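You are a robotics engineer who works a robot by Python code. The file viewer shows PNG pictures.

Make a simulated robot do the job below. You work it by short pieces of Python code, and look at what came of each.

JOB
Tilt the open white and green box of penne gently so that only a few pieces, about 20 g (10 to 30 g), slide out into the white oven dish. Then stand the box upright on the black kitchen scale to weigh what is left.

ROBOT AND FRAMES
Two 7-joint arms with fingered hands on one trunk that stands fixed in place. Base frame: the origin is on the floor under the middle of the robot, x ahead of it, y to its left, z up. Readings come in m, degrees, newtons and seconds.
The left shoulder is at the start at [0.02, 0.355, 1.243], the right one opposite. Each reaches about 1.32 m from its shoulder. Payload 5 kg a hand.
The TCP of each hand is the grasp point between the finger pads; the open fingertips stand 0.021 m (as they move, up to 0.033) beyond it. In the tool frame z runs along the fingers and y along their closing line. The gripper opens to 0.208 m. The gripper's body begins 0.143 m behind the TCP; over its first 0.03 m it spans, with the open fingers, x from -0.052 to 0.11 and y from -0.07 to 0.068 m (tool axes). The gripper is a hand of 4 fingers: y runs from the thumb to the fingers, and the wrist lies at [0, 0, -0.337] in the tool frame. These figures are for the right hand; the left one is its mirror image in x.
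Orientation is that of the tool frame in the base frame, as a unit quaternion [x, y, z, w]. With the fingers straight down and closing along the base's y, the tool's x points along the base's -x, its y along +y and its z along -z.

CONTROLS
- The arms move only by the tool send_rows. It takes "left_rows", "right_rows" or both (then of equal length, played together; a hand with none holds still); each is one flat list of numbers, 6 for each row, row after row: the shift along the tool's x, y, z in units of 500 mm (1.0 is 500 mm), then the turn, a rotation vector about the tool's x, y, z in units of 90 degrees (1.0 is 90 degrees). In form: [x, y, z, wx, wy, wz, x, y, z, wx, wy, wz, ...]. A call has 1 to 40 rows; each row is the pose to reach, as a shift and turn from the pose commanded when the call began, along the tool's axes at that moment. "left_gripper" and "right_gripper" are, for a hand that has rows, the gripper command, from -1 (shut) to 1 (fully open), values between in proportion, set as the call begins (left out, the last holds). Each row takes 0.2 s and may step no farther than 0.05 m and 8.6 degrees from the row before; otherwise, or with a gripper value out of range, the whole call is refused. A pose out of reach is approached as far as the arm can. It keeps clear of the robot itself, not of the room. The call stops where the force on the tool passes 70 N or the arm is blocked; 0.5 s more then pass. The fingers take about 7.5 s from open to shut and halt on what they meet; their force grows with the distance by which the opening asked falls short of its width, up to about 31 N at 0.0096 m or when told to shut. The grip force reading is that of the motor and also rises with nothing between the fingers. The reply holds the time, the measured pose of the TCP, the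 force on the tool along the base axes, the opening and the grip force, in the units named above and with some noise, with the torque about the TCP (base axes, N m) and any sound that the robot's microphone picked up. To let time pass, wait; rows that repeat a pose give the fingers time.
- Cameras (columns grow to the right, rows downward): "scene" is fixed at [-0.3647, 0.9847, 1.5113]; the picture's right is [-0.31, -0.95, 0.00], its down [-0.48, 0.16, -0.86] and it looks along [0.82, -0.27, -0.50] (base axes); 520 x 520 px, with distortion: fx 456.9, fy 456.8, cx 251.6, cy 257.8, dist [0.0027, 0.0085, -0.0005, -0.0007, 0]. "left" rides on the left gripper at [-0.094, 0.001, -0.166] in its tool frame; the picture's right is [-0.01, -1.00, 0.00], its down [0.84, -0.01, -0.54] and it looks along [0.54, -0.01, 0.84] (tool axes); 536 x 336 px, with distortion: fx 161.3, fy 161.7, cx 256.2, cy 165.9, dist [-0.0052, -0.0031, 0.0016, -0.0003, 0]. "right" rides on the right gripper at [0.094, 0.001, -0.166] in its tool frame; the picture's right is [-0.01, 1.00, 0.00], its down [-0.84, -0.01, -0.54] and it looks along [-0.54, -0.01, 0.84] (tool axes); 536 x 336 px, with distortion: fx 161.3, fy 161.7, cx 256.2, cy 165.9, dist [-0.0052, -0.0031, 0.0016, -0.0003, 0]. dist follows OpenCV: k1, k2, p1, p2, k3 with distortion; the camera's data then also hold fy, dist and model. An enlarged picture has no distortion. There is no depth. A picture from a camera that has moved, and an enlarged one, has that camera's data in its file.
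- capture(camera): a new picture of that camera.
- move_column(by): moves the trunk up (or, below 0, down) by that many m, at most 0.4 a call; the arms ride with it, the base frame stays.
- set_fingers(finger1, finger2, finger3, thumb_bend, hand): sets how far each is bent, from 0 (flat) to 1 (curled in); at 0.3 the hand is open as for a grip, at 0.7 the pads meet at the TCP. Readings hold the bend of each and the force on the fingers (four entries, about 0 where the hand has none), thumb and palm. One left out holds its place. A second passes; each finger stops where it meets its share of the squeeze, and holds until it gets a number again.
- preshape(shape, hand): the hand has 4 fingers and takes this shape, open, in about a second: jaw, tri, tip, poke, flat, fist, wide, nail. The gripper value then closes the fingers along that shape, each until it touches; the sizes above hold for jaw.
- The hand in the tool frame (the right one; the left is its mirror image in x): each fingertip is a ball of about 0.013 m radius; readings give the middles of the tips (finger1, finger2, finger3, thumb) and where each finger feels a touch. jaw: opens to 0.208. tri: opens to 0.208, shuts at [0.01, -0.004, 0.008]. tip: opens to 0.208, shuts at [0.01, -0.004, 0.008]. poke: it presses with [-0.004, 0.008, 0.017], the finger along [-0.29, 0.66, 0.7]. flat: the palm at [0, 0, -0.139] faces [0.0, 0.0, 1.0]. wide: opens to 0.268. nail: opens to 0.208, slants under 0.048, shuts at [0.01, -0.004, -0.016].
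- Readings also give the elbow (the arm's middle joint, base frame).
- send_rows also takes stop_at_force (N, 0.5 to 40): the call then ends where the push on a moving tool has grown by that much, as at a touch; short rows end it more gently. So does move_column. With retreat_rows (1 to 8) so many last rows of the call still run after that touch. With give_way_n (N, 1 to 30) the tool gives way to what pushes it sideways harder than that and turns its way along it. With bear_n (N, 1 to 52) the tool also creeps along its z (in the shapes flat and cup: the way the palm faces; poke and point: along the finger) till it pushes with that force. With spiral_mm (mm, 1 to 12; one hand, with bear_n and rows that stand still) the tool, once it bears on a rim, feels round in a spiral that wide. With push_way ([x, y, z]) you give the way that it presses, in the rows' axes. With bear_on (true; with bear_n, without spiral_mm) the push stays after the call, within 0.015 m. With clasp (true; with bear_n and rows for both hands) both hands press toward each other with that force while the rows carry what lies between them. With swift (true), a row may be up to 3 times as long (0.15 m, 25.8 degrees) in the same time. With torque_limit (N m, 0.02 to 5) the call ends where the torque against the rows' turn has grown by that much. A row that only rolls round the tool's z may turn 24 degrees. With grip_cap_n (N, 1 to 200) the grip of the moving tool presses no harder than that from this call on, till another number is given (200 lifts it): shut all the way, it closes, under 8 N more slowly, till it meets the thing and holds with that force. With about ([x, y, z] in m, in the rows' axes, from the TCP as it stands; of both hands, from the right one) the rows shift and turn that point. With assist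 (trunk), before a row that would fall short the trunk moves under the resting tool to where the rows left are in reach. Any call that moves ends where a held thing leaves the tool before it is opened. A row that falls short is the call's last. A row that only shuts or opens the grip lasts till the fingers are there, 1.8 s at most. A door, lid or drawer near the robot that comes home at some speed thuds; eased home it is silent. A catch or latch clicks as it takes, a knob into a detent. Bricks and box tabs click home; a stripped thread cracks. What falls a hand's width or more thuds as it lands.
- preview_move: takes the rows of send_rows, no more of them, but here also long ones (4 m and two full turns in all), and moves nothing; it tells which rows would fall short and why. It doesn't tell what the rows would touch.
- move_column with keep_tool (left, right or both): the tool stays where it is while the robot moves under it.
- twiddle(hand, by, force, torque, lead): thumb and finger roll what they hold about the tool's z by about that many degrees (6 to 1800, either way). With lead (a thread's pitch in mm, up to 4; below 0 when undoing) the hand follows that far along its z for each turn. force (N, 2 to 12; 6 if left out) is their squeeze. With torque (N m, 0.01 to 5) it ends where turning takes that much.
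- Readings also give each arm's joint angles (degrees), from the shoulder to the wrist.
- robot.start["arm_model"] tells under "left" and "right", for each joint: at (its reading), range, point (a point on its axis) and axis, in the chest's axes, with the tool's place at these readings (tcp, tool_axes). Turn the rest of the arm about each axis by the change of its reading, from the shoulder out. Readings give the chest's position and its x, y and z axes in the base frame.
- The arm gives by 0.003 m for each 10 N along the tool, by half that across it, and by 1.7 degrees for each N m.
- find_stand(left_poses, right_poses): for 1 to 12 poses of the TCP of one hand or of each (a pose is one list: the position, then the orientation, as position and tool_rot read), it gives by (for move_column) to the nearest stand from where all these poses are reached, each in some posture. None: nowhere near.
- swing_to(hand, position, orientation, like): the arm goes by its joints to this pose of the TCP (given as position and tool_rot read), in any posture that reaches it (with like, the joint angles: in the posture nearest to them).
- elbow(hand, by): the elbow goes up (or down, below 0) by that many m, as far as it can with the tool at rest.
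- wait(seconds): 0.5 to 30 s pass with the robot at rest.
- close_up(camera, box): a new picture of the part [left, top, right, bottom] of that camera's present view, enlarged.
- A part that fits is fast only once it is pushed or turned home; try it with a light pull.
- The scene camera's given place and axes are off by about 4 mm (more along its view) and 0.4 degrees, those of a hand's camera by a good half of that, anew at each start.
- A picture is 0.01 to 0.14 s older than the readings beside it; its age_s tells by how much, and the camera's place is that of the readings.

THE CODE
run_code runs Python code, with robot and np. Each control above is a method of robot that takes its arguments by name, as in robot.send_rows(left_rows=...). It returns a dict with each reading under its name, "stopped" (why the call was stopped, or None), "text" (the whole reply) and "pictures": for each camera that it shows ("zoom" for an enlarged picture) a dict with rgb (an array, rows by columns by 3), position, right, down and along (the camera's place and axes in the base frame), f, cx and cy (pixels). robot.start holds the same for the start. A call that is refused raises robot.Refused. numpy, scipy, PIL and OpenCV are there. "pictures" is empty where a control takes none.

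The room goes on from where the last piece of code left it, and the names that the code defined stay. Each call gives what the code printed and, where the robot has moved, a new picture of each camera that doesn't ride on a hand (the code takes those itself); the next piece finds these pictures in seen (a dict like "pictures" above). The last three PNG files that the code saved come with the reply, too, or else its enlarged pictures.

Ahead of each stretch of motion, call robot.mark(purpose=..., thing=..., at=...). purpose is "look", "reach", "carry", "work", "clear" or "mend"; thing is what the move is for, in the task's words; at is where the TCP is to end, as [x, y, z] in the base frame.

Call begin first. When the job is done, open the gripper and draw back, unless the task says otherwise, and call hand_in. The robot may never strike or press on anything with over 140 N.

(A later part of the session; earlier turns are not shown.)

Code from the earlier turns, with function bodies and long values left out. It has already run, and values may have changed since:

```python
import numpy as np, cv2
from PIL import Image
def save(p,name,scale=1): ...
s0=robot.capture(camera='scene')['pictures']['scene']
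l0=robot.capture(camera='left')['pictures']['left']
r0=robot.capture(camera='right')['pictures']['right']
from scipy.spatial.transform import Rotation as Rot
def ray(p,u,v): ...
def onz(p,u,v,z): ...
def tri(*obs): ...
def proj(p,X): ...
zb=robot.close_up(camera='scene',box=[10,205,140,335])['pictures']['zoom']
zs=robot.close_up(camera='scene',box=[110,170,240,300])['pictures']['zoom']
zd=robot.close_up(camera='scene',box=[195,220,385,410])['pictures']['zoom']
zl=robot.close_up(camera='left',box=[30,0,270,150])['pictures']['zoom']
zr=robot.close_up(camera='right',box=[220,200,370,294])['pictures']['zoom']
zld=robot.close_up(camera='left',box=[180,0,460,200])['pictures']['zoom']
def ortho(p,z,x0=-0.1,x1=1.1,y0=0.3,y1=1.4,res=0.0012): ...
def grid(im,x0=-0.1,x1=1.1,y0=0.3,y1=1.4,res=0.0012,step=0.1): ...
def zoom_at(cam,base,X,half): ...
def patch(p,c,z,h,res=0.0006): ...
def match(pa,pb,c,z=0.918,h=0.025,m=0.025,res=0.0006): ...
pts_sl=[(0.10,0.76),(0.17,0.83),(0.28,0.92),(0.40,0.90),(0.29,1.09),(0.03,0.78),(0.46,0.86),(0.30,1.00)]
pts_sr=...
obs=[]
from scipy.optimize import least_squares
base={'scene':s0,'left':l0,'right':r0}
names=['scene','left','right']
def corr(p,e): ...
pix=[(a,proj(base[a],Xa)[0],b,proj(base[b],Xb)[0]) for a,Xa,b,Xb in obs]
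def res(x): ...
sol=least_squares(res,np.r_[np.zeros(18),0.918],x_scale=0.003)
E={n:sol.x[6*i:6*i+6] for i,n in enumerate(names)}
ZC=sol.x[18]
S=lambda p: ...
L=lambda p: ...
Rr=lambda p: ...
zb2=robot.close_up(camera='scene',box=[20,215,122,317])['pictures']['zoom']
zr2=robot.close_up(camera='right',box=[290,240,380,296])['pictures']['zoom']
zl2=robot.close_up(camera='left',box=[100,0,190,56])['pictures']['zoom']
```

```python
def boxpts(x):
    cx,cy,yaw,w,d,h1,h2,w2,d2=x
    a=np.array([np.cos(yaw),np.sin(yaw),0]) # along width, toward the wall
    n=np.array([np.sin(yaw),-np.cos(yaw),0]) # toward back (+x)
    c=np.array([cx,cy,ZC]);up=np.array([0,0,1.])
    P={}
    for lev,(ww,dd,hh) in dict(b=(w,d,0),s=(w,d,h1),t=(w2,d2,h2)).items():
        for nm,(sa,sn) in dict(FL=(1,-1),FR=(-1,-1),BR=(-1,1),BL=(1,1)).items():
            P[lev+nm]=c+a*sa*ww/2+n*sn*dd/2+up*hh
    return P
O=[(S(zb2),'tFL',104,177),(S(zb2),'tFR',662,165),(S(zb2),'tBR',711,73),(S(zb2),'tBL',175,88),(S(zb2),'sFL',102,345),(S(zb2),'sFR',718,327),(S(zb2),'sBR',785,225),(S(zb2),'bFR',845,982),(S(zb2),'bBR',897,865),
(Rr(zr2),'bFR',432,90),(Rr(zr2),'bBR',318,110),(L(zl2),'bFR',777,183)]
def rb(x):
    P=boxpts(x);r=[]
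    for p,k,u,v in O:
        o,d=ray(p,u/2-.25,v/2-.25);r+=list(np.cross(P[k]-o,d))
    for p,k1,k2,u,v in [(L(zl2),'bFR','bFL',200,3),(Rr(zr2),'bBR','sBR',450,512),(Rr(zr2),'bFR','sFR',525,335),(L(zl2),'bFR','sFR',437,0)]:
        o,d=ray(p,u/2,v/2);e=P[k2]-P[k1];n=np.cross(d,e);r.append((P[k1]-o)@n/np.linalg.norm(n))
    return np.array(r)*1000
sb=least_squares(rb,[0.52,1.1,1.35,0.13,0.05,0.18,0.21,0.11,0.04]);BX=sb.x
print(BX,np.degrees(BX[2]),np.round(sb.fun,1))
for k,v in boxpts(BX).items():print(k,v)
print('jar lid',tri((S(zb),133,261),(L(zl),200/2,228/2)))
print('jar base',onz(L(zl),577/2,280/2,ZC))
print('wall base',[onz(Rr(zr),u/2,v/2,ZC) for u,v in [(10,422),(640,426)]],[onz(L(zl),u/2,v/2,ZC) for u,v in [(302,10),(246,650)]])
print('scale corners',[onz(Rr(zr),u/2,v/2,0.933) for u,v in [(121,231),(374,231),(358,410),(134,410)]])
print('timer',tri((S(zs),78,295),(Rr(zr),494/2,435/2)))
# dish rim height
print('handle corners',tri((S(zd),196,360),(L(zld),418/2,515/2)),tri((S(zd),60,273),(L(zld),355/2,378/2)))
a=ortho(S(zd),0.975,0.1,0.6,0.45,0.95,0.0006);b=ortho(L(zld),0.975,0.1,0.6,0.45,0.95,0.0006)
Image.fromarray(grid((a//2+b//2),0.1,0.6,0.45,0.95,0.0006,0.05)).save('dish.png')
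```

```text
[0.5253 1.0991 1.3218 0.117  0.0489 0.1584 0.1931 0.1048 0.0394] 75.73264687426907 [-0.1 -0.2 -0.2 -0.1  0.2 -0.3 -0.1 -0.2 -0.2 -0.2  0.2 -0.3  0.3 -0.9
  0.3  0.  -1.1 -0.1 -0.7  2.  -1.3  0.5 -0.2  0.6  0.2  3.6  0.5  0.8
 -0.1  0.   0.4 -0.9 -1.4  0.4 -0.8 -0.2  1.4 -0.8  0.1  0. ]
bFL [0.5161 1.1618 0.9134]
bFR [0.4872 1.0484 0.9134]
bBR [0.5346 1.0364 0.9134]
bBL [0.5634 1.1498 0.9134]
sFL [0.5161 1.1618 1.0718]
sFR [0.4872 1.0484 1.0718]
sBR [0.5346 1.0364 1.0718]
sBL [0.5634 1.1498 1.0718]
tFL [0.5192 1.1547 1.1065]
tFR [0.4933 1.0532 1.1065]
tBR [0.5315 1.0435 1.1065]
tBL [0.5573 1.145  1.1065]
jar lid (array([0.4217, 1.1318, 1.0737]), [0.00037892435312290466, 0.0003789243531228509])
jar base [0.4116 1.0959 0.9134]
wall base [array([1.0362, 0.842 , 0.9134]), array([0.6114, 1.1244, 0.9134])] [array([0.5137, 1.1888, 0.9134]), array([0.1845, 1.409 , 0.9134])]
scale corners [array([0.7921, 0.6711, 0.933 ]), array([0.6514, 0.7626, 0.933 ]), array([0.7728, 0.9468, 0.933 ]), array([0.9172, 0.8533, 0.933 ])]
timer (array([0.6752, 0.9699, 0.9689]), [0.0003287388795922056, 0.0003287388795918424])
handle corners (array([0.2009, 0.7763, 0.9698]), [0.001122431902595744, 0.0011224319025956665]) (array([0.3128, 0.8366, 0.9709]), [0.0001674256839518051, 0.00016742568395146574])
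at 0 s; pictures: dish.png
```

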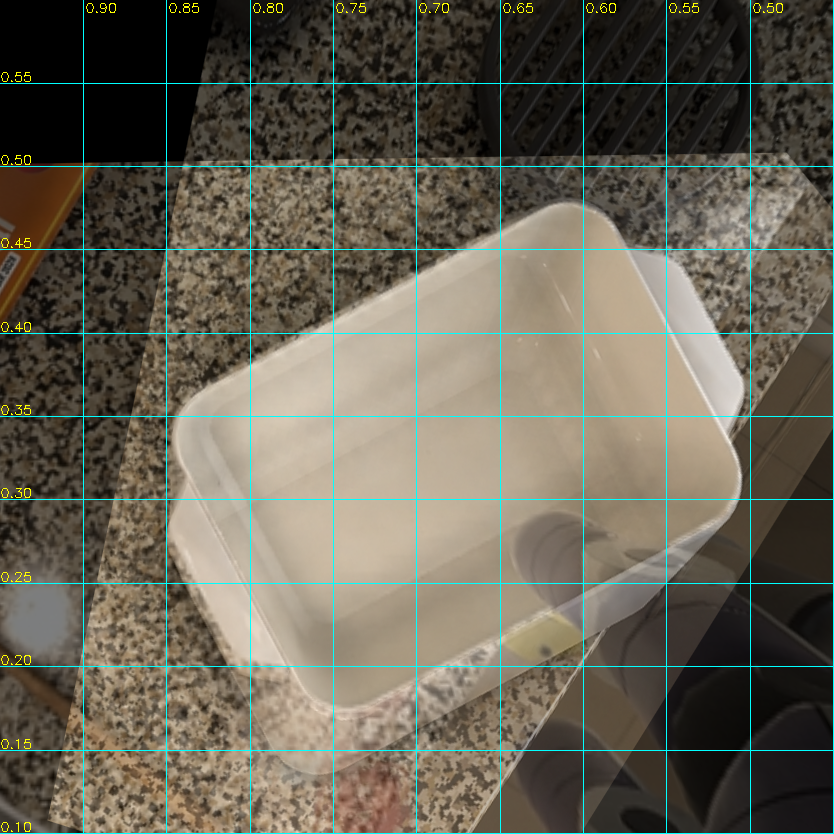

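```python
from scipy.spatial.transform import Slerp, RotationSpline
from scipy.interpolate import CubicSpline, PchipInterpolator
c=robot.capture(camera='scene');print(c.keys());print(c['text'])
UP=np.array([0,0,1.])
def ori(az,pitch):
    az=np.radians(az);t=np.radians(pitch)
    a=np.array([np.cos(az),np.sin(az),0])
    z=a*np.cos(t)-UP*np.sin(t);x=-UP*np.cos(t)-a*np.sin(t)
    return Rot.from_matrix(np.stack([x,np.cross(z,x),z],1))
cmd=[np.array(robot.start['left_position']),Rot.from_quat(robot.start['left_tool_rot'])]
def rows_of(poses,frm=None):
    p0,R0=frm or cmd;out=[]
    for p,R in poses:
        out+=list(R0.inv().apply(np.array(p)-p0)/0.5)+list((R0.inv()*R).as_rotvec()/(np.pi/2))
    return [float(v) for v in out]
AZ=np.degrees(BX[2]);A=np.array([np.cos(BX[2]),np.sin(BX[2]),0]);N=np.array([A[1],-A[0],0]);BC=np.array([BX[0],BX[1],ZC])
TH=15
G=BC-0.033*A+UP*0.088
PRE=G-0.10*A+UP*0.03
DC=np.array([0.323,0.676,0.92])
def u(az): return np.array([np.cos(np.radians(az)),np.sin(np.radians(az)),0])
seq=[(PRE,ori(AZ,TH)),(G,ori(AZ,TH)),(G+UP*0.05-A*0.05,ori(AZ,TH)),(np.array([0.46,0.85,1.12]),ori(105,TH+20)),(np.array([0.43,0.66,1.11]),ori(150,TH+50)),(np.array([0.42,0.63,1.07]),ori(155,TH+90)),(np.array([0.40,0.64,1.08]),ori(155,TH+120))]
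for k in (2,5,7):
    r=robot.preview_move(left_rows=rows_of(seq[:k]));print(r)
```

```text
dict_keys(['stopped', 'text', 'taken', 'pictures'])
taken
{'stopped': None, 'text': 'left hand would fall short: row 1 (row 1: the arm would meet the other arm; short by 0.02 m and 8.0 degrees; another posture of the arm reaches the last pose; with assist the robot looks for a place from which the rows are in reach)\nleft fingertips at the last pose, as now bent (base frame): [[0.408, 1.111, 1.026], [0.405, 1.096, 0.97], [0.631, 1.038, 0.97], [0.635, 1.053, 1.026]]', 'left hand would fall short': 'row 1 (row 1: the arm would meet the other arm; short by 0.02 m and 8.0 degrees; another posture of the arm reaches the last pose; with assist the robot looks for a place from which the rows are in reach)', 'left fingertips at the last pose, as now bent (base frame)': [[0.408, 1.111, 1.026], [0.405, 1.096, 0.97], [0.631, 1.038, 0.97], [0.635, 1.053, 1.026]], 'pictures': {}}
{'stopped': None, 'text': 'left hand would fall short: row 1, 4, 5 (row 1: the arm would meet the other arm; short by 0.02 m and 8.0 degrees; another posture of the arm reaches the last pose; with assist the robot looks for a place from which the rows are in reach)\nleft fingertips at the last pose, as now bent (base frame): [[0.346, 0.574, 1.114], [0.392, 0.547, 1.09], [0.509, 0.75, 1.09], [0.463, 0.776, 1.114]]', 'left hand would fall short': 'row 1, 4, 5 (row 1: the arm would meet the other arm; short by 0.02 m and 8.0 degrees; another posture of the arm reaches the last pose; with assist the robot looks for a place from which the rows are in reach)', 'left fingertips at the last pose, as now bent (base frame)': [[0.346, 0.574, 1.114], [0.392, 0.547, 1.09], [0.509, 0.75, 1.09], [0.463, 0.776, 1.114]], 'pictures':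 {}}
{'stopped': None, 'text': 'left hand would fall short: row 1, 4, 5, 6, 7 (row 1: the arm would meet the other arm; short by 0.02 m and 8.0 degrees; another posture of the arm reaches the last pose; with assist the robot looks for a place from which the rows are in reach)\nleft fingertips at the last pose, as now bent (base frame): [[0.338, 0.54, 1.053], [0.375, 0.523, 1.094], [0.474, 0.735, 1.094], [0.437, 0.752, 1.053]]', 'left hand would fall short': 'row 1, 4, 5, 6, 7 (row 1: the arm would meet the other arm; short by 0.02 m and 8.0 degrees; another posture of the arm reaches the last pose; with assist the robot looks for a place from which the rows are in reach)', 'left fingertips at the last pose, as now bent (base frame)': [[0.338, 0.54, 1.053], [0.375, 0.523, 1.094], [0.474, 0.735, 1.094], [0.437, 0.752, 1.053]], 'pictures': {}}
at 0 s; pictures: scene
```

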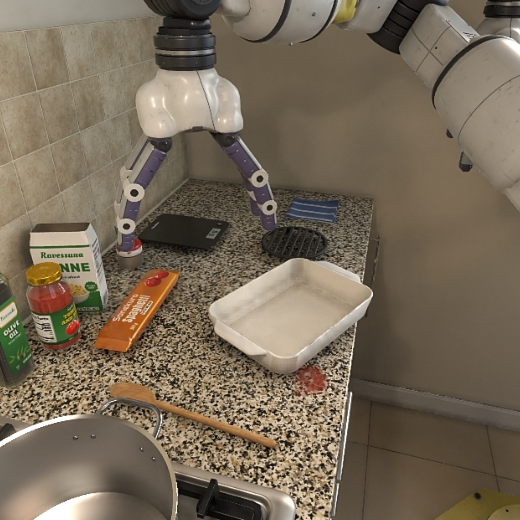

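```python
AM=robot.start['arm_model'];CH=np.array(robot.start['chest position']);CA=np.array(robot.start['chest axes']).T
def fk(q,h='left'):
    m=AM[h];R=np.eye(3);t=np.zeros(3);pts=[];axs=[]
    for i in range(7):
        p=np.array(m['point'][i]);ax=np.array(m['axis'][i]);ax=ax/np.linalg.norm(ax)
        pts.append(CH+CA@(R@p+t));axs.append(CA@R@ax)
        Ri=Rot.from_rotvec(ax*np.radians(q[i]-m['at'][i])).as_matrix()
        t=R@(p-Ri@p)+t;R=R@Ri
    return CH+CA@(R@np.array(m['tcp'])+t),Rot.from_matrix(CA@R@np.array(m['tool_axes']).T),np.array(pts),np.array(axs)
def ik(p,R,q0,h='left',it=100):
    q=np.array(q0,float);rg=np.array(AM[h]['range'])
    for _ in range(it):
        P,Rm,pts,axs=fk(q,h)
        e=np.r_[p-P,(R*Rm.inv()).as_rotvec()]
        if np.linalg.norm(e)<1e-4:break
        J=np.vstack([np.cross(axs,P-pts).T,axs.T])
        dq=J.T@np.linalg.solve(J@J.T+1e-4*np.eye(6),e)
        dq*=min(1,0.15/np.abs(dq).max())
        q=np.clip(q+np.degrees(dq),rg[:,0]+2,rg[:,1]-2)
    return q,np.linalg.norm(e),pts
q=np.array(robot.start['left_joint angles'])
print(fk(q)[0],fk(q)[2])
for p,R in seq:
    q,e,pts=ik(p,R,q);print(np.round(q),round(e,4),'elbow',pts[3],'wrist',pts[5])
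print(fk(robot.start['right_joint angles'],'right')[2])
```

```text
[0.311  0.8629 1.1871] [[0.0201 0.2694 1.2445]
 [0.0201 0.3561 1.2445]
 [0.1562 0.3644 1.3137]
 [0.468  0.4197 1.4821]
 [0.4384 0.5697 1.5079]
 [0.3114 0.8629 1.5243]
 [0.3113 0.8629 1.4693]]
[ 86. -21. 103. 127.  -2. -30.   7.] 0.0211 elbow [0.507  0.2073 1.2016] wrist [0.4072 0.6611 1.119 ]
[ 83. -11. 102. 114.  -2. -29.   7.] 0.0 elbow [0.5226 0.2954 1.1745] wrist [0.4369 0.7515 1.0887]
[ 88. -16. 102. 122.  -5. -30.   7.] 0.0 elbow [0.519  0.2483 1.2223] wrist [0.4246 0.703  1.1387]
[133. -20. 130. 119. -20.  25.   7.] 0.0 elbow [0.3925 0.206  1.5605] wrist [0.5315 0.5832 1.3134]
[148. -13. 138. 113.   8.  61.  19.] 0.0 elbow [0.3089 0.2645 1.6559] wrist [0.5534 0.5888 1.4156]
[168.   2. 133. 132.  35.  39.  -9.] 0.0001 elbow [0.1501 0.4021 1.7365] wrist [0.3409 0.6669 1.3957]
[168.  12. 112. 138.  68.  57. -59.] 0.0001 elbow [0.1354 0.4996 1.7212] wrist [0.1839 0.7407 1.3184]
[[ 0.0201 -0.2678  1.2445]
 [ 0.0201 -0.3545  1.2445]
 [ 0.1583 -0.3186  1.2991]
 [ 0.4686 -0.2006  1.4349]
 [ 0.4699 -0.0548  1.4876]
 [ 0.3987  0.245   1.5735]
 [ 0.3987  0.245   1.5185]]
at 0 s; pictures: none, as the robot has not moved
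```

```python
RP=fk(robot.start['right_joint angles'],'right');RT=RP[0];RPt=RP[2]
def samp(P,n=12): return np.vstack([np.linspace(a,b,n) for a,b in zip(P[:-1],P[1:])])
RS=samp([RPt[3],RPt[4],RPt[5],RT])
def clear(pts): 
    Ls=samp([pts[2],pts[3],pts[4],pts[5]])
    return np.linalg.norm(Ls[:,None]-RS[None],axis=2).min()
rng=np.random.default_rng(0)
def allik(p,R,n=60):
    rg=np.array(AM['left']['range']);out=[]
    for i in range(n):
        q0=rng.uniform(rg[:,0],rg[:,1]);q0[0]=rng.uniform(60,170);q0[2]=rng.uniform(30,147);q0[1]=rng.uniform(-20,60)
        q,e,pts=ik(p,R,q0,it=80)
        if e<1e-3: out.append((q,pts))
    out.sort(key=lambda t:t[0][0]);return out
def pourpose(lip,az,tilt,ga=0.033,gh=0.088):
    t=np.radians(tilt);a=u(az)
    bu=UP*np.cos(t)+a*np.sin(t);ba=a*np.cos(t)-UP*np.sin(t)
    return np.array(lip)-bu*(BX[6]-gh)-ba*(BX[7]/2+ga),ori(az,TH+tilt)
for nm,(p,R) in dict(pre=(PRE,ori(AZ,TH)),p60=pourpose([0.33,0.68,1.07],150,60),p90=pourpose([0.32,0.68,0.995],150,90),p110=pourpose([0.32,0.68,0.97],150,110),sc=(np.array([0.77,0.80,1.02]),ori(45,TH))).items():
    print(nm,p);last=-99
    for q,pts in allik(p,R):
        if q[0]-last>4: print('  ',np.round(q),pts[3],round(clear(pts),3));last=q[0]
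```

```text
pre [0.4926 0.9702 1.0314]
   [ 23.  -2.  44. 127. -41. -65. 100.] [0.2424 0.3678 0.7846] 0.362
   [ 27.  -6.  49. 127. 139.  61. -86.] [0.2775 0.3298 0.8039] 0.342
   [ 37. -13.  57. 127. -40. -53.  83.] [0.3381 0.2711 0.8537] 0.3
   [ 44. -17.  64. 127. -38. -47.  74.] [0.3775 0.2384 0.8988] 0.264
   [  54.  -21.   73.  127.  147.   41. -119.] [0.422  0.2082 0.9657] 0.211
   [ 92. -20. 108. 127.   6. -30.  -5.] [0.5102 0.2117 1.2489] 0.02
   [ 96. -19. 112. 127.  12. -31. -14.] [0.5121 0.2236 1.2832] 0.018
   [ 101.  -17.  117.  127. -162.   32.  156.] [0.5116 0.2417 1.3245] 0.027
   [108. -13. 123. 127.  26. -36. -38.] [0.5055 0.2738 1.3814] 0.044
   [ 113.   -9.  128.  127. -149.   39.  132.] [0.496  0.3039 1.4231] 0.067
   [117.  -6. 132. 127.  34. -42. -55.] [0.4849 0.332  1.4554] 0.09
   [ 123.    0.  137.  127. -142.   47.  114.] [0.4605 0.3838 1.5021] 0.134
   [128.   5. 141. 127.  40. -52. -73.] [0.437  0.427  1.5313] 0.172
   [133.  12. 145. 127.  41. -57. -81.] [0.4043 0.4809 1.5573] 0.222
p60 [0.4458 0.6131 1.0914]
   [ -44.  104.   59.  118.  109. -112.  -79.] [0.1427 0.8418 1.3453] 0.347
   [-13. 120.  17. 118. 118. -94. -87.] [0.1126 0.7926 1.4934] 0.347
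   [145. -21. 131. 118.  29.  60.   4.] [0.319  0.1995 1.6282] 0.045
   [149. -17. 136. 118.  22.  58.  10.] [0.2969 0.2292 1.6548] 0.082
   [153. -13. 142. 118.  15.  55.  17.] [0.2722 0.267  1.68  ] 0.123
p90 [0.411  0.6275 1.0804]
   [ -14.   72.   50.  131.   99. -113.  -86.] [0.0128 0.8494 1.1115] 0.431
   [  96.  -16.   72.  131.  -99. -113.  125.] [0.5148 0.2455 1.309 ] 0.028
   [118. -20.  91. 131.  74.  91. -50.] [0.4545 0.2199 1.4765] 0.01
   [ 127.  -19.   99.  131. -110.  -82.  133.] [0.4164 0.2257 1.5395] 0.017
   [134. -18. 104. 131.  67.  76. -44.] [0.3848 0.2358 1.5816] 0.015
   [ 147.  -13.  115.  131. -120.  -63.  142.] [0.3082 0.2731 1.6583] 0.124
   [152. -11. 119. 131.  55.  58. -34.] [0.2732 0.2949 1.6841] 0.17
   [158.  -7. 124. 131.  50.  52. -29.] [0.2322 0.3236 1.7082] 0.22
   [163.  -3. 128. 131.  43.  47. -22.] [0.1913 0.3554 1.7259] 0.266
   [168.   1. 131. 131.  35.  43. -15.] [0.1496 0.3917 1.7375] 0.311
p110 [0.3802 0.6452 1.0862]
   [-30.  55.  74. 135. -79. 103.  81.] [-0.1013  0.7959  1.0144] 0.489
   [-15.  52.  67. 135. -82. 113.  82.] [-0.0396  0.78    0.9655] 0.472
   [ 111.   -3.   84.  135.  -98. -113.  110.] [0.4948 0.3702 1.433 ] 0.12
   [126.  -3.  92. 135.  77.  98. -67.] [0.4363 0.3665 1.5407] 0.12
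   [131.  -3.  95. 135.  76.  92. -66.] [0.409  0.3695 1.5757] 0.124
   [139.  -2. 100. 135.  73.  84. -63.] [0.3591 0.379  1.6261] 0.148
   [ 156.  126. -109.  135.  -80.  107.   81.] [-0.0789  0.7907  0.9947] 0.483
   [165.   6. 113. 135.  59.  58. -51.] [0.1672 0.4443 1.7258] 0.322
sc [0.77 0.8  1.02]
   [ 30. -11.  36. 117. -25. -56.  83.] [0.2977 0.2819 0.822 ] 0.328
   [ 40. -21.  49. 117. -23. -50.  66.] [0.3485 0.1995 0.8857] 0.279
   [111. -21. 131. 117.  16. -43. -40.] [0.483  0.1996 1.3939] 0.02
   [120. -12. 143. 117.  21. -48. -58.] [0.4719 0.2739 1.4686] 0.042
at 0 s; pictures: none, as the robot has not moved
```

```python
def interp(keys,frm=None,dp=0.04,da=8):
    prev=frm or tuple(cmd);out=[]
    for p,R in keys:
        n=int(np.ceil(max(np.linalg.norm(p-prev[0])/dp,np.degrees((prev[1].inv()*R).magnitude())/da,1e-6)))
        rv=(prev[1].inv()*R).as_rotvec()
        for i in range(1,n+1): out.append((prev[0]+(p-prev[0])*i/n,prev[1]*Rot.from_rotvec(rv*i/n)))
        prev=(p,R)
    return out
def pv(poses):
    return robot.preview_move(left_rows=rows_of(poses))['text'].split('\n')[0]
PRE=G-0.065*A+UP*0.035
print('pre',pv(interp([(PRE,ori(AZ,TH))])))
print('pre25',pv(interp([(PRE,ori(AZ,25)),(G,ori(AZ,TH))])))
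for azp in (120,135,150):
    seq=[(PRE,ori(AZ,25)),(G,ori(AZ,TH)),(G+UP*0.06-A*0.02,ori(AZ,TH)),(np.array([0.48,0.95,1.12]),ori(AZ+3,TH+15)),pourpose([0.38,0.82,1.14],95,45),pourpose([0.33,0.70,1.05],azp-15,70),pourpose([0.32,0.68,0.995],azp,90),pourpose([0.32,0.68,0.975],azp,115),pourpose([0.33,0.70,1.05],azp-15,70),pourpose([0.42,0.82,1.14],85,45),(np.array([0.65,0.85,1.09]),ori(35,TH+15)),(np.array([0.76,0.82,1.02]),ori(12,TH))]
    print(azp,pv(seq))
print('side wall',[onz(Rr(r0),u_/2,v/2,0)@np.array([.833,-.553,0]) for u_,v in [(384,0),(412,205)]],onz(S(s0),745/2,398/2,ZC),onz(S(s0),380/2,357/2,ZC))
```

```text
pre left hand would fall short: row 12 (row 12: the arm would meet the other arm; short by 0.02 m and 7.0 degrees; another posture of the arm reaches the last pose; with assist the robot looks for a place from which the rows are in reach)
pre25 every row is in reach
120 left hand would fall short: row 1, 5, 6, 7, 8, 9, 10, 11, 12 (row 1: the arm would meet the other arm; short by 0.014 m and 5.0 degrees; another posture of the arm reaches the last pose; with assist the robot looks for a place from which the rows are in reach)
135 left hand would fall short: row 1, 5, 6, 7, 8, 9, 10, 11, 12 (row 1: the arm would meet the other arm; short by 0.014 m and 5.0 degrees; another posture of the arm reaches the last pose; with assist the robot looks for a place from which the rows are in reach)
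150 left hand would fall short: row 1, 5, 6, 7, 8, 9, 10, 11, 12 (row 1: the arm would meet the other arm; short by 0.014 m and 5.0 degrees; another posture of the arm reaches the last pose; with assist the robot looks for a place from which the rows are in reach)
side wall [np.float64(0.607636136575291), np.float64(0.6157551552987361)] [0.8556 0.1682 0.9134] [1.225  0.7125 0.9134]
at 0 s; pictures: scene
```

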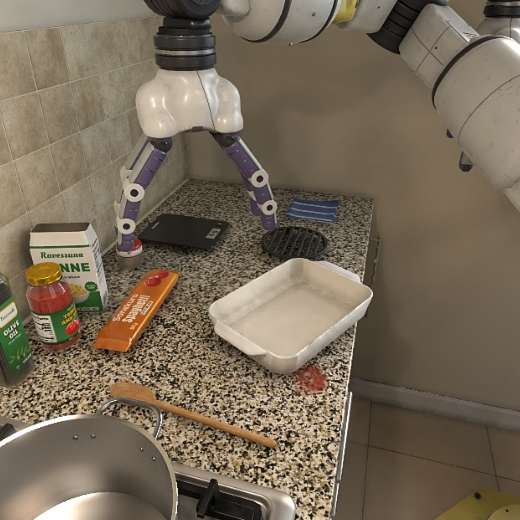

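```python
for azp in (100,120,150):
    seq=[(PRE,ori(AZ,35)),(G,ori(AZ,TH)),(G+UP*0.06-A*0.02,ori(AZ,TH)),(np.array([0.48,0.95,1.12]),ori(AZ+3,TH+15)),pourpose([0.38,0.86,1.14],85,50),pourpose([0.30,0.74,1.05],azp-25,75),pourpose([0.30,0.71,0.995],azp,90),pourpose([0.30,0.71,0.975],azp,115)]
    print(azp,pv(seq))
qr0=np.array(robot.start['right_joint angles']);Rr0=Rot.from_quat(robot.start['right_tool_rot'])
WN=np.array([.833,-.553,0])
for tgt in ([0.38,-0.10,1.02],[0.40,-0.08,1.0],[0.36,-0.08,0.95]):
    q0=qr0.copy();q0[0]=150;q0[2]=-130;q0[3]=125
    q,e,pts=ik(np.array(tgt),Rr0,q0,'right')
    print(tgt,np.round(q),e,pts[3],pts[5])
    for s in np.linspace(0,1,6):
        P,Rm,pts,_=fk(qr0+(q-qr0)*s,'right');print('   ',round(s,1),P,'elbow d',round(pts[3]@WN,3),'wrist d',round(pts[5]@WN,3),Rm.apply([0,0,1]))
```

```text
100 every row is in reach
120 every row is in reach
150 every row is in reach
[0.38, -0.1, 1.02] [ 130.   24. -112.  134.  -63.   64.  128.] 7.608471488654304e-07 [ 0.3928 -0.5325  1.5453] [ 0.38   -0.0999  1.3572]
    0.0 [0.3988 0.2448 1.2363] elbow d 0.501 wrist d 0.197 [ 0.0005 -0.0002 -1.    ]
    0.2 [0.4234 0.1952 1.1966] elbow d 0.539 wrist d 0.221 [ 0.0813 -0.003  -0.9967]
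    0.4 [0.4398 0.1307 1.152 ] elbow d 0.57 wrist d 0.257 [ 0.1199 -0.0155 -0.9927]
    0.6 [0.4417 0.0551 1.1056] elbow d 0.595 wrist d 0.3 [ 0.1167 -0.027  -0.9928]
    0.8 [ 0.423  -0.0249  1.0606] elbow d 0.612 wrist d 0.34 [ 0.0748 -0.0257 -0.9969]
    1.0 [ 0.38 -0.1   1.02] elbow d 0.622 wrist d 0.372 [-0.  0. -1.]
[0.4, -0.08, 1.0] [ 128.   21. -113.  131.  -65.   63.  128.] 1.0473897101097974e-06 [ 0.4118 -0.5085  1.5343] [ 0.4    -0.0799  1.3372]
    0.0 [0.3988 0.2448 1.2363] elbow d 0.501 wrist d 0.197 [ 0.0005 -0.0002 -1.    ]
    0.2 [0.4249 0.2011 1.1913] elbow d 0.537 wrist d 0.221 [ 0.0778 -0.0018 -0.997 ]
    0.4 [0.444  0.1422 1.1419] elbow d 0.568 wrist d 0.256 [ 0.115  -0.0127 -0.9933]
    0.6 [0.4499 0.0713 1.0914] elbow d 0.593 wrist d 0.299 [ 0.1124 -0.0231 -0.9934]
    0.8 [ 0.4366 -0.0057  1.043 ] elbow d 0.611 wrist d 0.342 [ 0.0723 -0.0225 -0.9971]
    1.0 [ 0.4  -0.08  1.  ] elbow d 0.624 wrist d 0.377 [-0.  0. -1.]
[0.36, -0.08, 0.95] [ 126.   18. -115.  136.  -72.   58.  137.] 6.106507030165345e-05 [ 0.4273 -0.4813  1.5259] [ 0.36   -0.08    1.2872]
    0.0 [0.3988 0.2448 1.2363] elbow d 0.501 wrist d 0.197 [ 0.0005 -0.0002 -1.    ]
    0.2 [0.4202 0.208  1.1792] elbow d 0.534 wrist d 0.209 [ 0.0934  0.0033 -0.9956]
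    0.4 [0.4342 0.1527 1.1172] elbow d 0.563 wrist d 0.237 [ 0.1395 -0.0039 -0.9902]
    0.6 [0.4334 0.0815 1.0549] elbow d 0.588 wrist d 0.275 [ 0.1377 -0.0136 -0.9904]
    0.8 [0.4104 0.0007 0.9973] elbow d 0.608 wrist d 0.313 [ 0.0897 -0.0161 -0.9958]
    1.0 [ 0.36 -0.08  0.95] elbow d 0.622 wrist d 0.344 [ 0. -0. -1.]
at 0 s; pictures: scene
```

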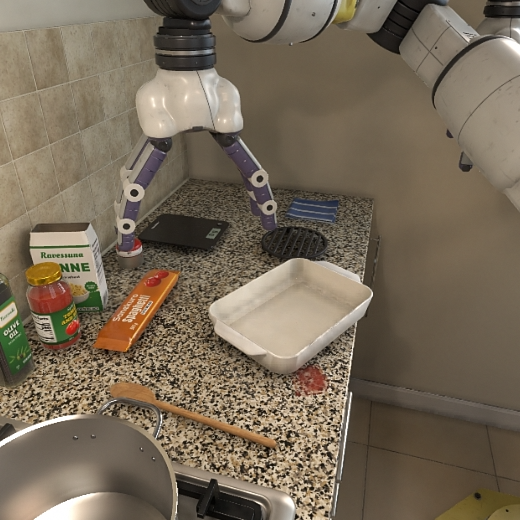

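```python
azp=150
seq=[(PRE,ori(AZ,35)),(G,ori(AZ,TH)),(G+UP*0.06-A*0.02,ori(AZ,TH)),(np.array([0.48,0.95,1.12]),ori(AZ+3,TH+15)),pourpose([0.38,0.86,1.14],85,50),pourpose([0.30,0.74,1.05],azp-25,75),pourpose([0.30,0.71,0.995],azp,90),pourpose([0.30,0.71,0.975],azp,115)]
for azs in (0,12,25,40):
    s2=seq+[pourpose([0.30,0.72,1.03],azp-15,75),pourpose([0.38,0.86,1.14],85,50),(np.array([0.62,0.90,1.10]),ori(45,TH+15)),(np.array([0.79,0.82,1.06])-0.033*u(azs),ori(azs,TH)),(np.array([0.79,0.82,1.02])-0.033*u(azs),ori(azs,TH)),(np.array([0.79,0.82,1.12])-0.17*u(azs),ori(azs,TH+25))]
    print(azs,pv(s2))
for lip in ([0.32,0.70],[0.33,0.69],[0.32,0.68],[0.34,0.71]):
    s3=seq[:5]+[pourpose([lip[0],lip[1]+0.03,1.05],azp-25,75),pourpose(lip+[0.995],azp,90),pourpose(lip+[0.975],azp,125),pourpose(lip+[1.0],azp,80)]
    print(lip,pv(s3))
for tl in (60,70,80):
    s3=seq[:5]+[pourpose([0.30,0.75,1.07],azp-25,60),pourpose([0.30,0.71,1.05],azp,tl)]
    print(tl,pv(s3))
```

```text
0 left hand would fall short: row 9 (row 9: the arm would meet the robot's body; short by 0.008 m and 6.0 degrees; another posture of the arm reaches the last pose; with assist the robot looks for a place from which the rows are in reach)
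12 left hand would fall short: row 9 (row 9: the arm would meet the robot's body; short by 0.008 m and 6.0 degrees; another posture of the arm reaches the last pose; with assist the robot looks for a place from which the rows are in reach)
25 left hand would fall short: row 9 (row 9: the arm would meet the robot's body; short by 0.008 m and 6.0 degrees; another posture of the arm reaches the last pose; with assist the robot looks for a place from which the rows are in reach)
40 left hand would fall short: row 9, 12, 13, 14 (row 9: the arm would meet the robot's body; short by 0.008 m and 6.0 degrees; another posture of the arm reaches the last pose; with assist the robot looks for a place from which the rows are in reach)
[0.32, 0.7] left hand would fall short: row 9 (row 9: the arm would meet the other arm; short by 0.011 m and 5.0 degrees; another posture of the arm reaches the last pose; with assist the robot looks for a place from which the rows are in reach)
[0.33, 0.69] left hand would fall short: row 9 (row 9: the arm would meet the other arm; short by 0.01 m and 5.0 degrees; another posture of the arm reaches the last pose; with assist the robot looks for a place from which the rows are in reach)
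[0.32, 0.68] left hand would fall short: row 9 (row 9: the arm would meet the robot's body; short by 0.016 m and 10.0 degrees; another posture of the arm reaches the last pose; with assist the robot looks for a place from which the rows are in reach)
[0.34, 0.71] left hand would fall short: row 9 (row 9: the arm would meet the other arm; short by 0.005 m and 2.0 degrees; another posture of the arm reaches the last pose; with assist the robot looks for a place from which the rows are in reach)
60 every row is in reach
70 every row is in reach
80 every row is in reach
at 0 s; pictures: scene
```

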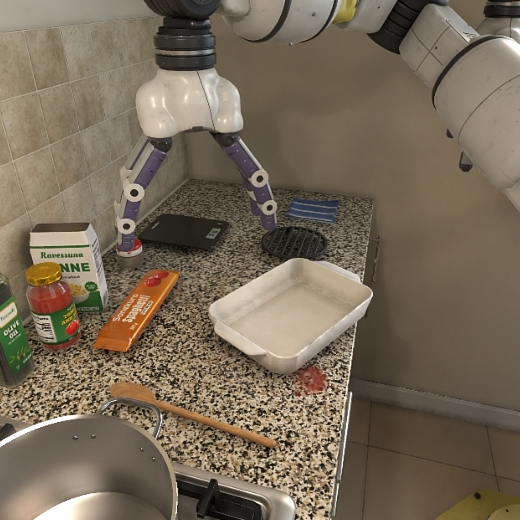

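```python
for azp in (135,145,152):
  for lip in ([0.31,0.71],[0.32,0.72]):
    s3=seq[:5]+[pourpose([lip[0],lip[1]+0.03,1.05],azp-25,75),pourpose(lip+[0.995],azp,90),pourpose(lip+[0.975],azp,110)]
    back=[pourpose(lip+[1.0],azp,90),pourpose([lip[0]-0.01,lip[1]+0.03,1.06],azp-15,72),pourpose([0.38,0.86,1.14],90,50),(np.array([0.62,0.90,1.10]),ori(45,TH+15)),(np.array([0.79,0.82,1.06])-0.033*u(20),ori(20,TH))]
    fine=interp(back,s3[-1],0.05,8.5)
    print(azp,lip,len(s3+fine),pv((s3+fine)[:40]))
    print('   ',pv(s3+back))
```

```text
135 [0.31, 0.71] 30 left hand would fall short: row 14 (row 14: the arm would meet the robot's body; short by 0.01 m and 7.0 degrees; another posture of the arm reaches the last pose; with assist the robot looks for a place from which the rows are in reach)
    left hand would fall short: row 10 (row 10: the arm would meet the robot's body; short by 0.008 m and 5.0 degrees; another posture of the arm reaches the last pose; with assist the robot looks for a place from which the rows are in reach)
135 [0.32, 0.72] 30 left hand would fall short: row 14 (row 14: the arm would meet the robot's body; short by 0.005 m and 3.0 degrees; another posture of the arm reaches the last pose; with assist the robot looks for a place from which the rows are in reach)
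    left hand would fall short: row 10 (row 10: the arm would meet the robot's body; short by 0.004 m and 3.0 degrees; another posture of the arm reaches the last pose; with assist the robot looks for a place from which the rows are in reach)
145 [0.31, 0.71] 31 left hand would fall short: row 14 (row 14: the arm would meet the robot's body; short by 0.009 m and 8.0 degrees; another posture of the arm reaches the last pose; with assist the robot looks for a place from which the rows are in reach)
    left hand would fall short: row 10 (row 10: the arm would meet the robot's body; short by 0.007 m and 5.0 degrees; another posture of the arm reaches the last pose; with assist the robot looks for a place from which the rows are in reach)
145 [0.32, 0.72] 31 left hand would fall short: row 14 (row 14: the arm would meet the robot's body; short by 0.004 m and 4.0 degrees; another posture of the arm reaches the last pose; with assist the robot looks for a place from which the rows are in reach)
    every row is in reach
152 [0.31, 0.71] 32 left hand would fall short: row 14 (row 14: the arm would meet the robot's body; short by 0.009 m and 9.0 degrees; another posture of the arm reaches the last pose; with assist the robot looks for a place from which the rows are in reach)
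    left hand would fall short: row 10 (row 10: the arm would meet the robot's body; short by 0.007 m and 6.0 degrees; another posture of the arm reaches the last pose; with assist the robot looks for a place from which the rows are in reach)
152 [0.32, 0.72] 32 every row is in reach
    every row is in reach
at 0 s; pictures: scene
```

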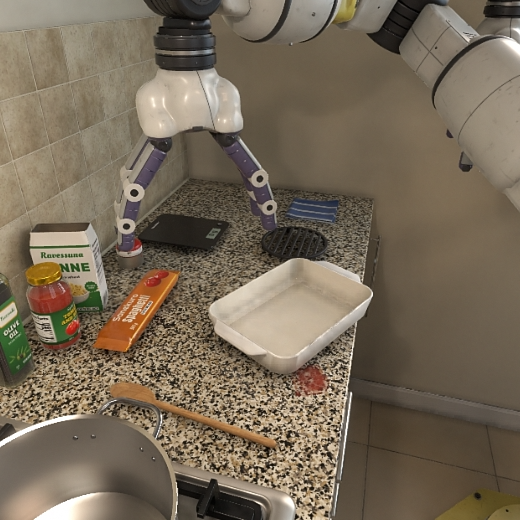

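```python
def smooth(keys,n,frm=None,ease=(True,True)):
    ks=[frm or tuple(cmd)]+list(keys)
    d=[0]+[max(np.linalg.norm(b[0]-a[0])/0.05,np.degrees((a[1].inv()*b[1]).magnitude())/8.6,1e-3) for a,b in zip(ks[:-1],ks[1:])]
    s=np.cumsum(d);s/=s[-1]
    P=PchipInterpolator(s,np.array([k[0] for k in ks]))
    Rs=Rot.concatenate([k[1] for k in ks])
    qs=Rs.as_quat()
    for i in range(1,len(qs)):
        if qs[i]@qs[i-1]<0: qs[i]*=-1
    Q=PchipInterpolator(s,qs)
    t=(np.arange(n)+.5)/n;v=np.ones(n)
    if ease[0]: v=np.minimum(v,np.sin(np.pi/2*np.minimum(1,t/0.25)))
    if ease[1]: v=np.minimum(v,np.sin(np.pi/2*np.minimum(1,(1-t)/0.25)))
    ss=np.cumsum(v)/v.sum()
    return [(P(x),Rot.from_quat(Q(x))) for x in ss]
last={}
def show(r):
    for k,v in r.items():
        if k=='text' or k=='pictures' or k.startswith('right') or k.startswith('chest') or k.startswith('trunk'): continue
        print(' ',k,v)
def go(poses,quiet=False,**kw):
    global last
    r=robot.send_rows(left_rows=rows_of(poses),**kw);last=r
    if r['stopped'] is None: cmd[0],cmd[1]=np.array(poses[-1][0]),poses[-1][1]
    else: cmd[0],cmd[1]=np.array(r['left_position']),Rot.from_quat(r['left_tool_rot'])
    if not quiet:
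        show(r);print('  err',np.array(r['left_position'])-poses[-1][0],np.degrees((Rot.from_quat(r['left_tool_rot'])*poses[-1][1].inv()).as_rotvec()))
    return r
gv=lambda g:2*g/0.208-1
PRE=G-0.065*A+UP*0.07
ps=smooth([(PRE,ori(AZ,40))],22)
t=pv(ps);print(t)
if t.startswith('every'):
    robot.mark(purpose='reach',thing='box of penne',at=[float(v) for v in G])
    r=go(ps,left_gripper=gv(0.072));print(r['text'])
    l1=robot.capture(camera='left')['pictures']['left'];save(l1,'l1.png',2)
    l1z=robot.close_up(camera='left',box=[150,0,370,138])['pictures']['zoom'];save(l1z,'l1z.png',2)
```

```text
every row is in reach
  stopped None
  time 6.5
  left_position [0.5018, 1.0044, 1.071]
  left_tool_rot [-0.556, 0.716, 0.258, 0.334]
  left_ft_force [-0.1, -0.4, -0.5]
  left_moment [0.05, 0.0, 0.03]
  left_finger_gap 0.0722
  left_finger_force 0.1
  left_shape jaw
  left_bend [0.56, 0.56, 0.56, 0.56]
  left_finger forces [0.1, 0.1, 0.1, 0.0, 0.0, 0.1]
  left_fingertips [[-0.0292, 0.0488, 0.0087], [0.0296, 0.049, 0.0074], [0.0296, -0.0497, 0.0075], [-0.0293, -0.0488, 0.0075]]
  left_joint angles [125.9, -4.3, 116.3, 116.6, -55.8, -17.4, 16.8]
  left_elbow [0.4454, 0.3482, 1.5286]
  left joints allow a turn about the tool's z of [0.0, -310.0]
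  err [ 0.0006  0.0003 -0.0004] [-0.096  -0.0909 -0.1235]
time: 6.5
left_position: [0.5018, 1.0044, 1.071]
left_tool_rot: [-0.556, 0.716, 0.258, 0.334]
left_ft_force: [-0.1, -0.4, -0.5]
left_moment: [0.05, 0.0, 0.03]
left_finger_gap: 0.0722
left_finger_force: 0.1
left_shape: jaw
left_bend: [0.56, 0.56, 0.56, 0.56]
left_finger forces: [0.1, 0.1, 0.1, 0.0, 0.0, 0.1]
left_fingertips: [[-0.0292, 0.0488, 0.0087], [0.0296, 0.049, 0.0074], [0.0296, -0.0497, 0.0075], [-0.0293, -0.0488, 0.0075]]
left_joint angles: [125.9, -4.3, 116.3, 116.6, -55.8, -17.4, 16.8]
left_elbow: [0.4454, 0.3482, 1.5286]
right_position: [0.3998, 0.2435, 1.2346]
right_tool_rot: [-0.482, 0.876, 0.0, 0.0]
right_ft_force: [0.1, -0.1, 0.7]
right_moment: [-0.02, 0.0, -0.04]
right_finger_gap: 0.2078
right_finger_force: 0.1
right_shape: jaw
right_bend: [0.3, 0.3, 0.3, 0.3]
right_finger forces: [0.1, 0.0, 0.0, 0.0, 0.0, 0.0]
right_fingertips: [[0.0286, 0.1151, 0.0092], [-0.029, 0.116, 0.0098], [-0.029, -0.1165, 0.0087], [0.0286, -0.117, 0.0079]]
right_joint angles: [111.5, -13.6, -70.5, 83.4, -70.1, 105.6, 135.8]
right_elbow: [0.4678, -0.2032, 1.4327]
left joints allow a turn about the tool's z of: [0.0, -310.0]
trunk travel left (down, up): [-0.621, 0.0]
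chest position: [0.0001, 0.0008, 1.2444]
chest axes: [[1.0, 0.0, 0.0008], [0.0, 1.0, 0.0], [-0.0008, 0.0, 1.0]]
at 6 s; pictures: scene, l1.png, l1z.png
```

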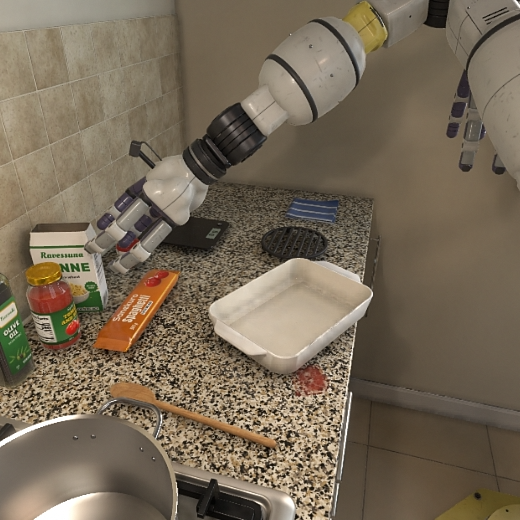

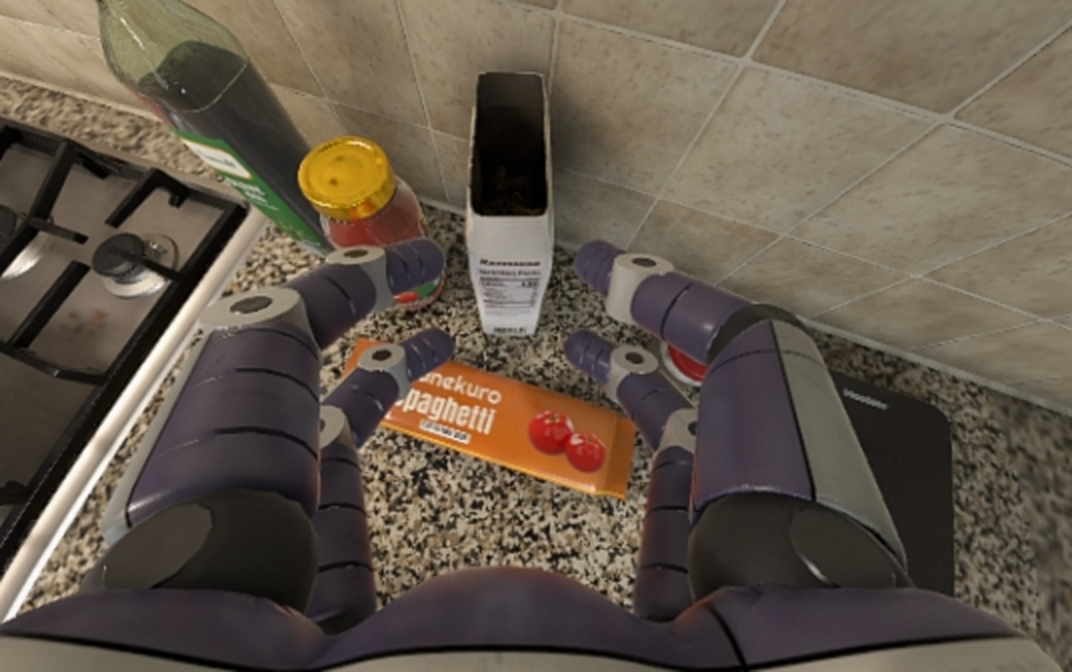

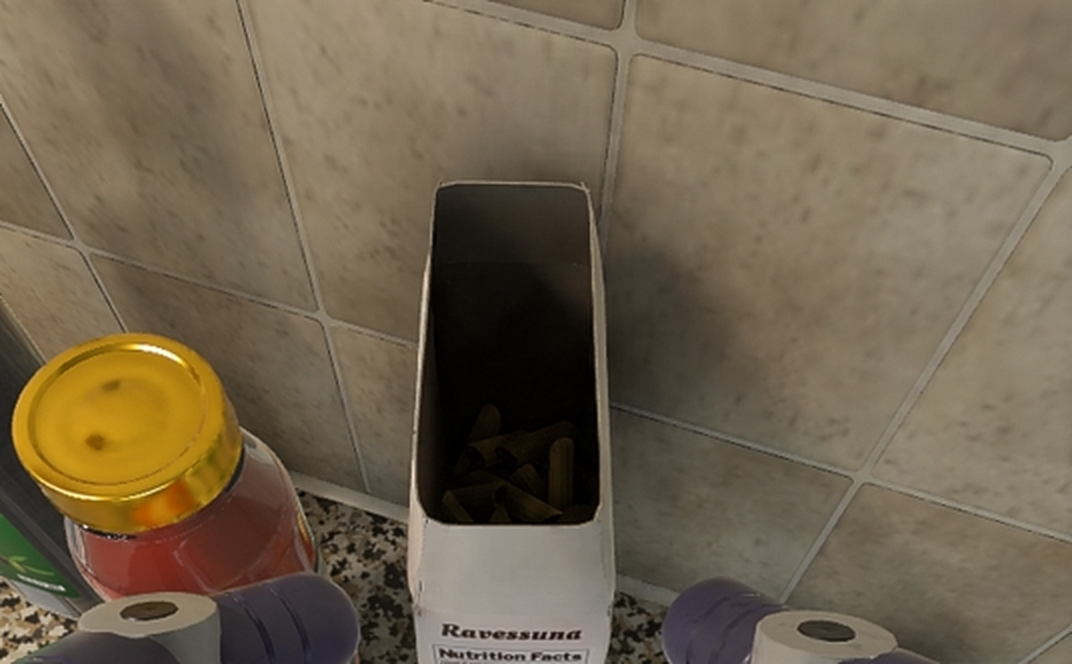

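```python
def gam(p,g=0.5,scale=2,name='g.png'):
    im=(255*(p['rgb']/255.)**g).astype('u1');im=Image.fromarray(im);im.resize((int(im.width*scale),int(im.height*scale)),Image.LANCZOS).save(name)
def avg_zoom(cam,box,n=4):
    ps=[robot.close_up(camera=cam,box=box)['pictures']['zoom'] for _ in range(n)]
    p=dict(ps[0]);p['rgb']=np.mean([q['rgb'] for q in ps],0);return p
zi=avg_zoom('left',[215,68,295,118]);gam(zi,0.4,2,'zi.png')
z2=robot.close_up(camera='left',box=[90,25,350,188])['pictures']['zoom']
im=cv2.resize(z2['rgb'],None,fx=2,fy=2,interpolation=cv2.INTER_CUBIC)
for k,v in boxpts(BX).items():
    uu=proj(L(z2),v)[0]*2+.5;cv2.circle(im,(int(uu[0]),int(uu[1])),3,(255,0,0),-1)
uu=proj(L(z2),[0.4217,1.1318,1.0737])[0]*2;cv2.circle(im,(int(uu[0]),int(uu[1])),3,(255,0,0),-1)
Image.fromarray(im).save('z2.png')
# finger outline in tool frame (plane x=-0.029)
Rt=Rot.from_quat(last['left_tool_rot']);Pt=np.array(last['left_position'])
def ontool(p,u_,v,x=-0.029):
    o,d=ray(p,u_,v);o=Rt.inv().apply(o-Pt);d=Rt.inv().apply(d);return o+d*(x-o[0])/d[0]
print([ontool(L(l1),a/2,b/2,x) for a,b,x in [(420,262,-.029),(356,255,-.043),(253,303,-.046),(640,263,-.043)]])
print('top corners',tri((S(zb2),104/2,177/2),(L(l1z),439/2,184/2)),tri((S(zb2),662/2,165/2),(L(l1z),425/2,521/2)),tri((S(zb2),711/2,73/2),(L(l1z),599/2,521/2)),tri((S(zb2),175/2,88/2),(L(l1z),587/2,184/2)))
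```

```text
[array([-0.029 ,  0.0499,  0.0027]), array([-0.043 ,  0.069 , -0.0268]), array([-0.046 ,  0.0784, -0.078 ]), array([-0.043 , -0.0544, -0.0323])]
top corners (array([0.5178, 1.1532, 1.1052]), [0.0020890897583040525, 0.0020890897583040096]) (array([0.4924, 1.0512, 1.1052]), [0.002036706206256077, 0.002036706206255982]) (array([0.5299, 1.0416, 1.106 ]), [0.0019495158714248778, 0.0019495158714243376]) (array([0.5557, 1.1437, 1.1053]), [0.0016343650601017058, 0.0016343650601017311])
at 6 s; pictures: zi.png, z2.png
```

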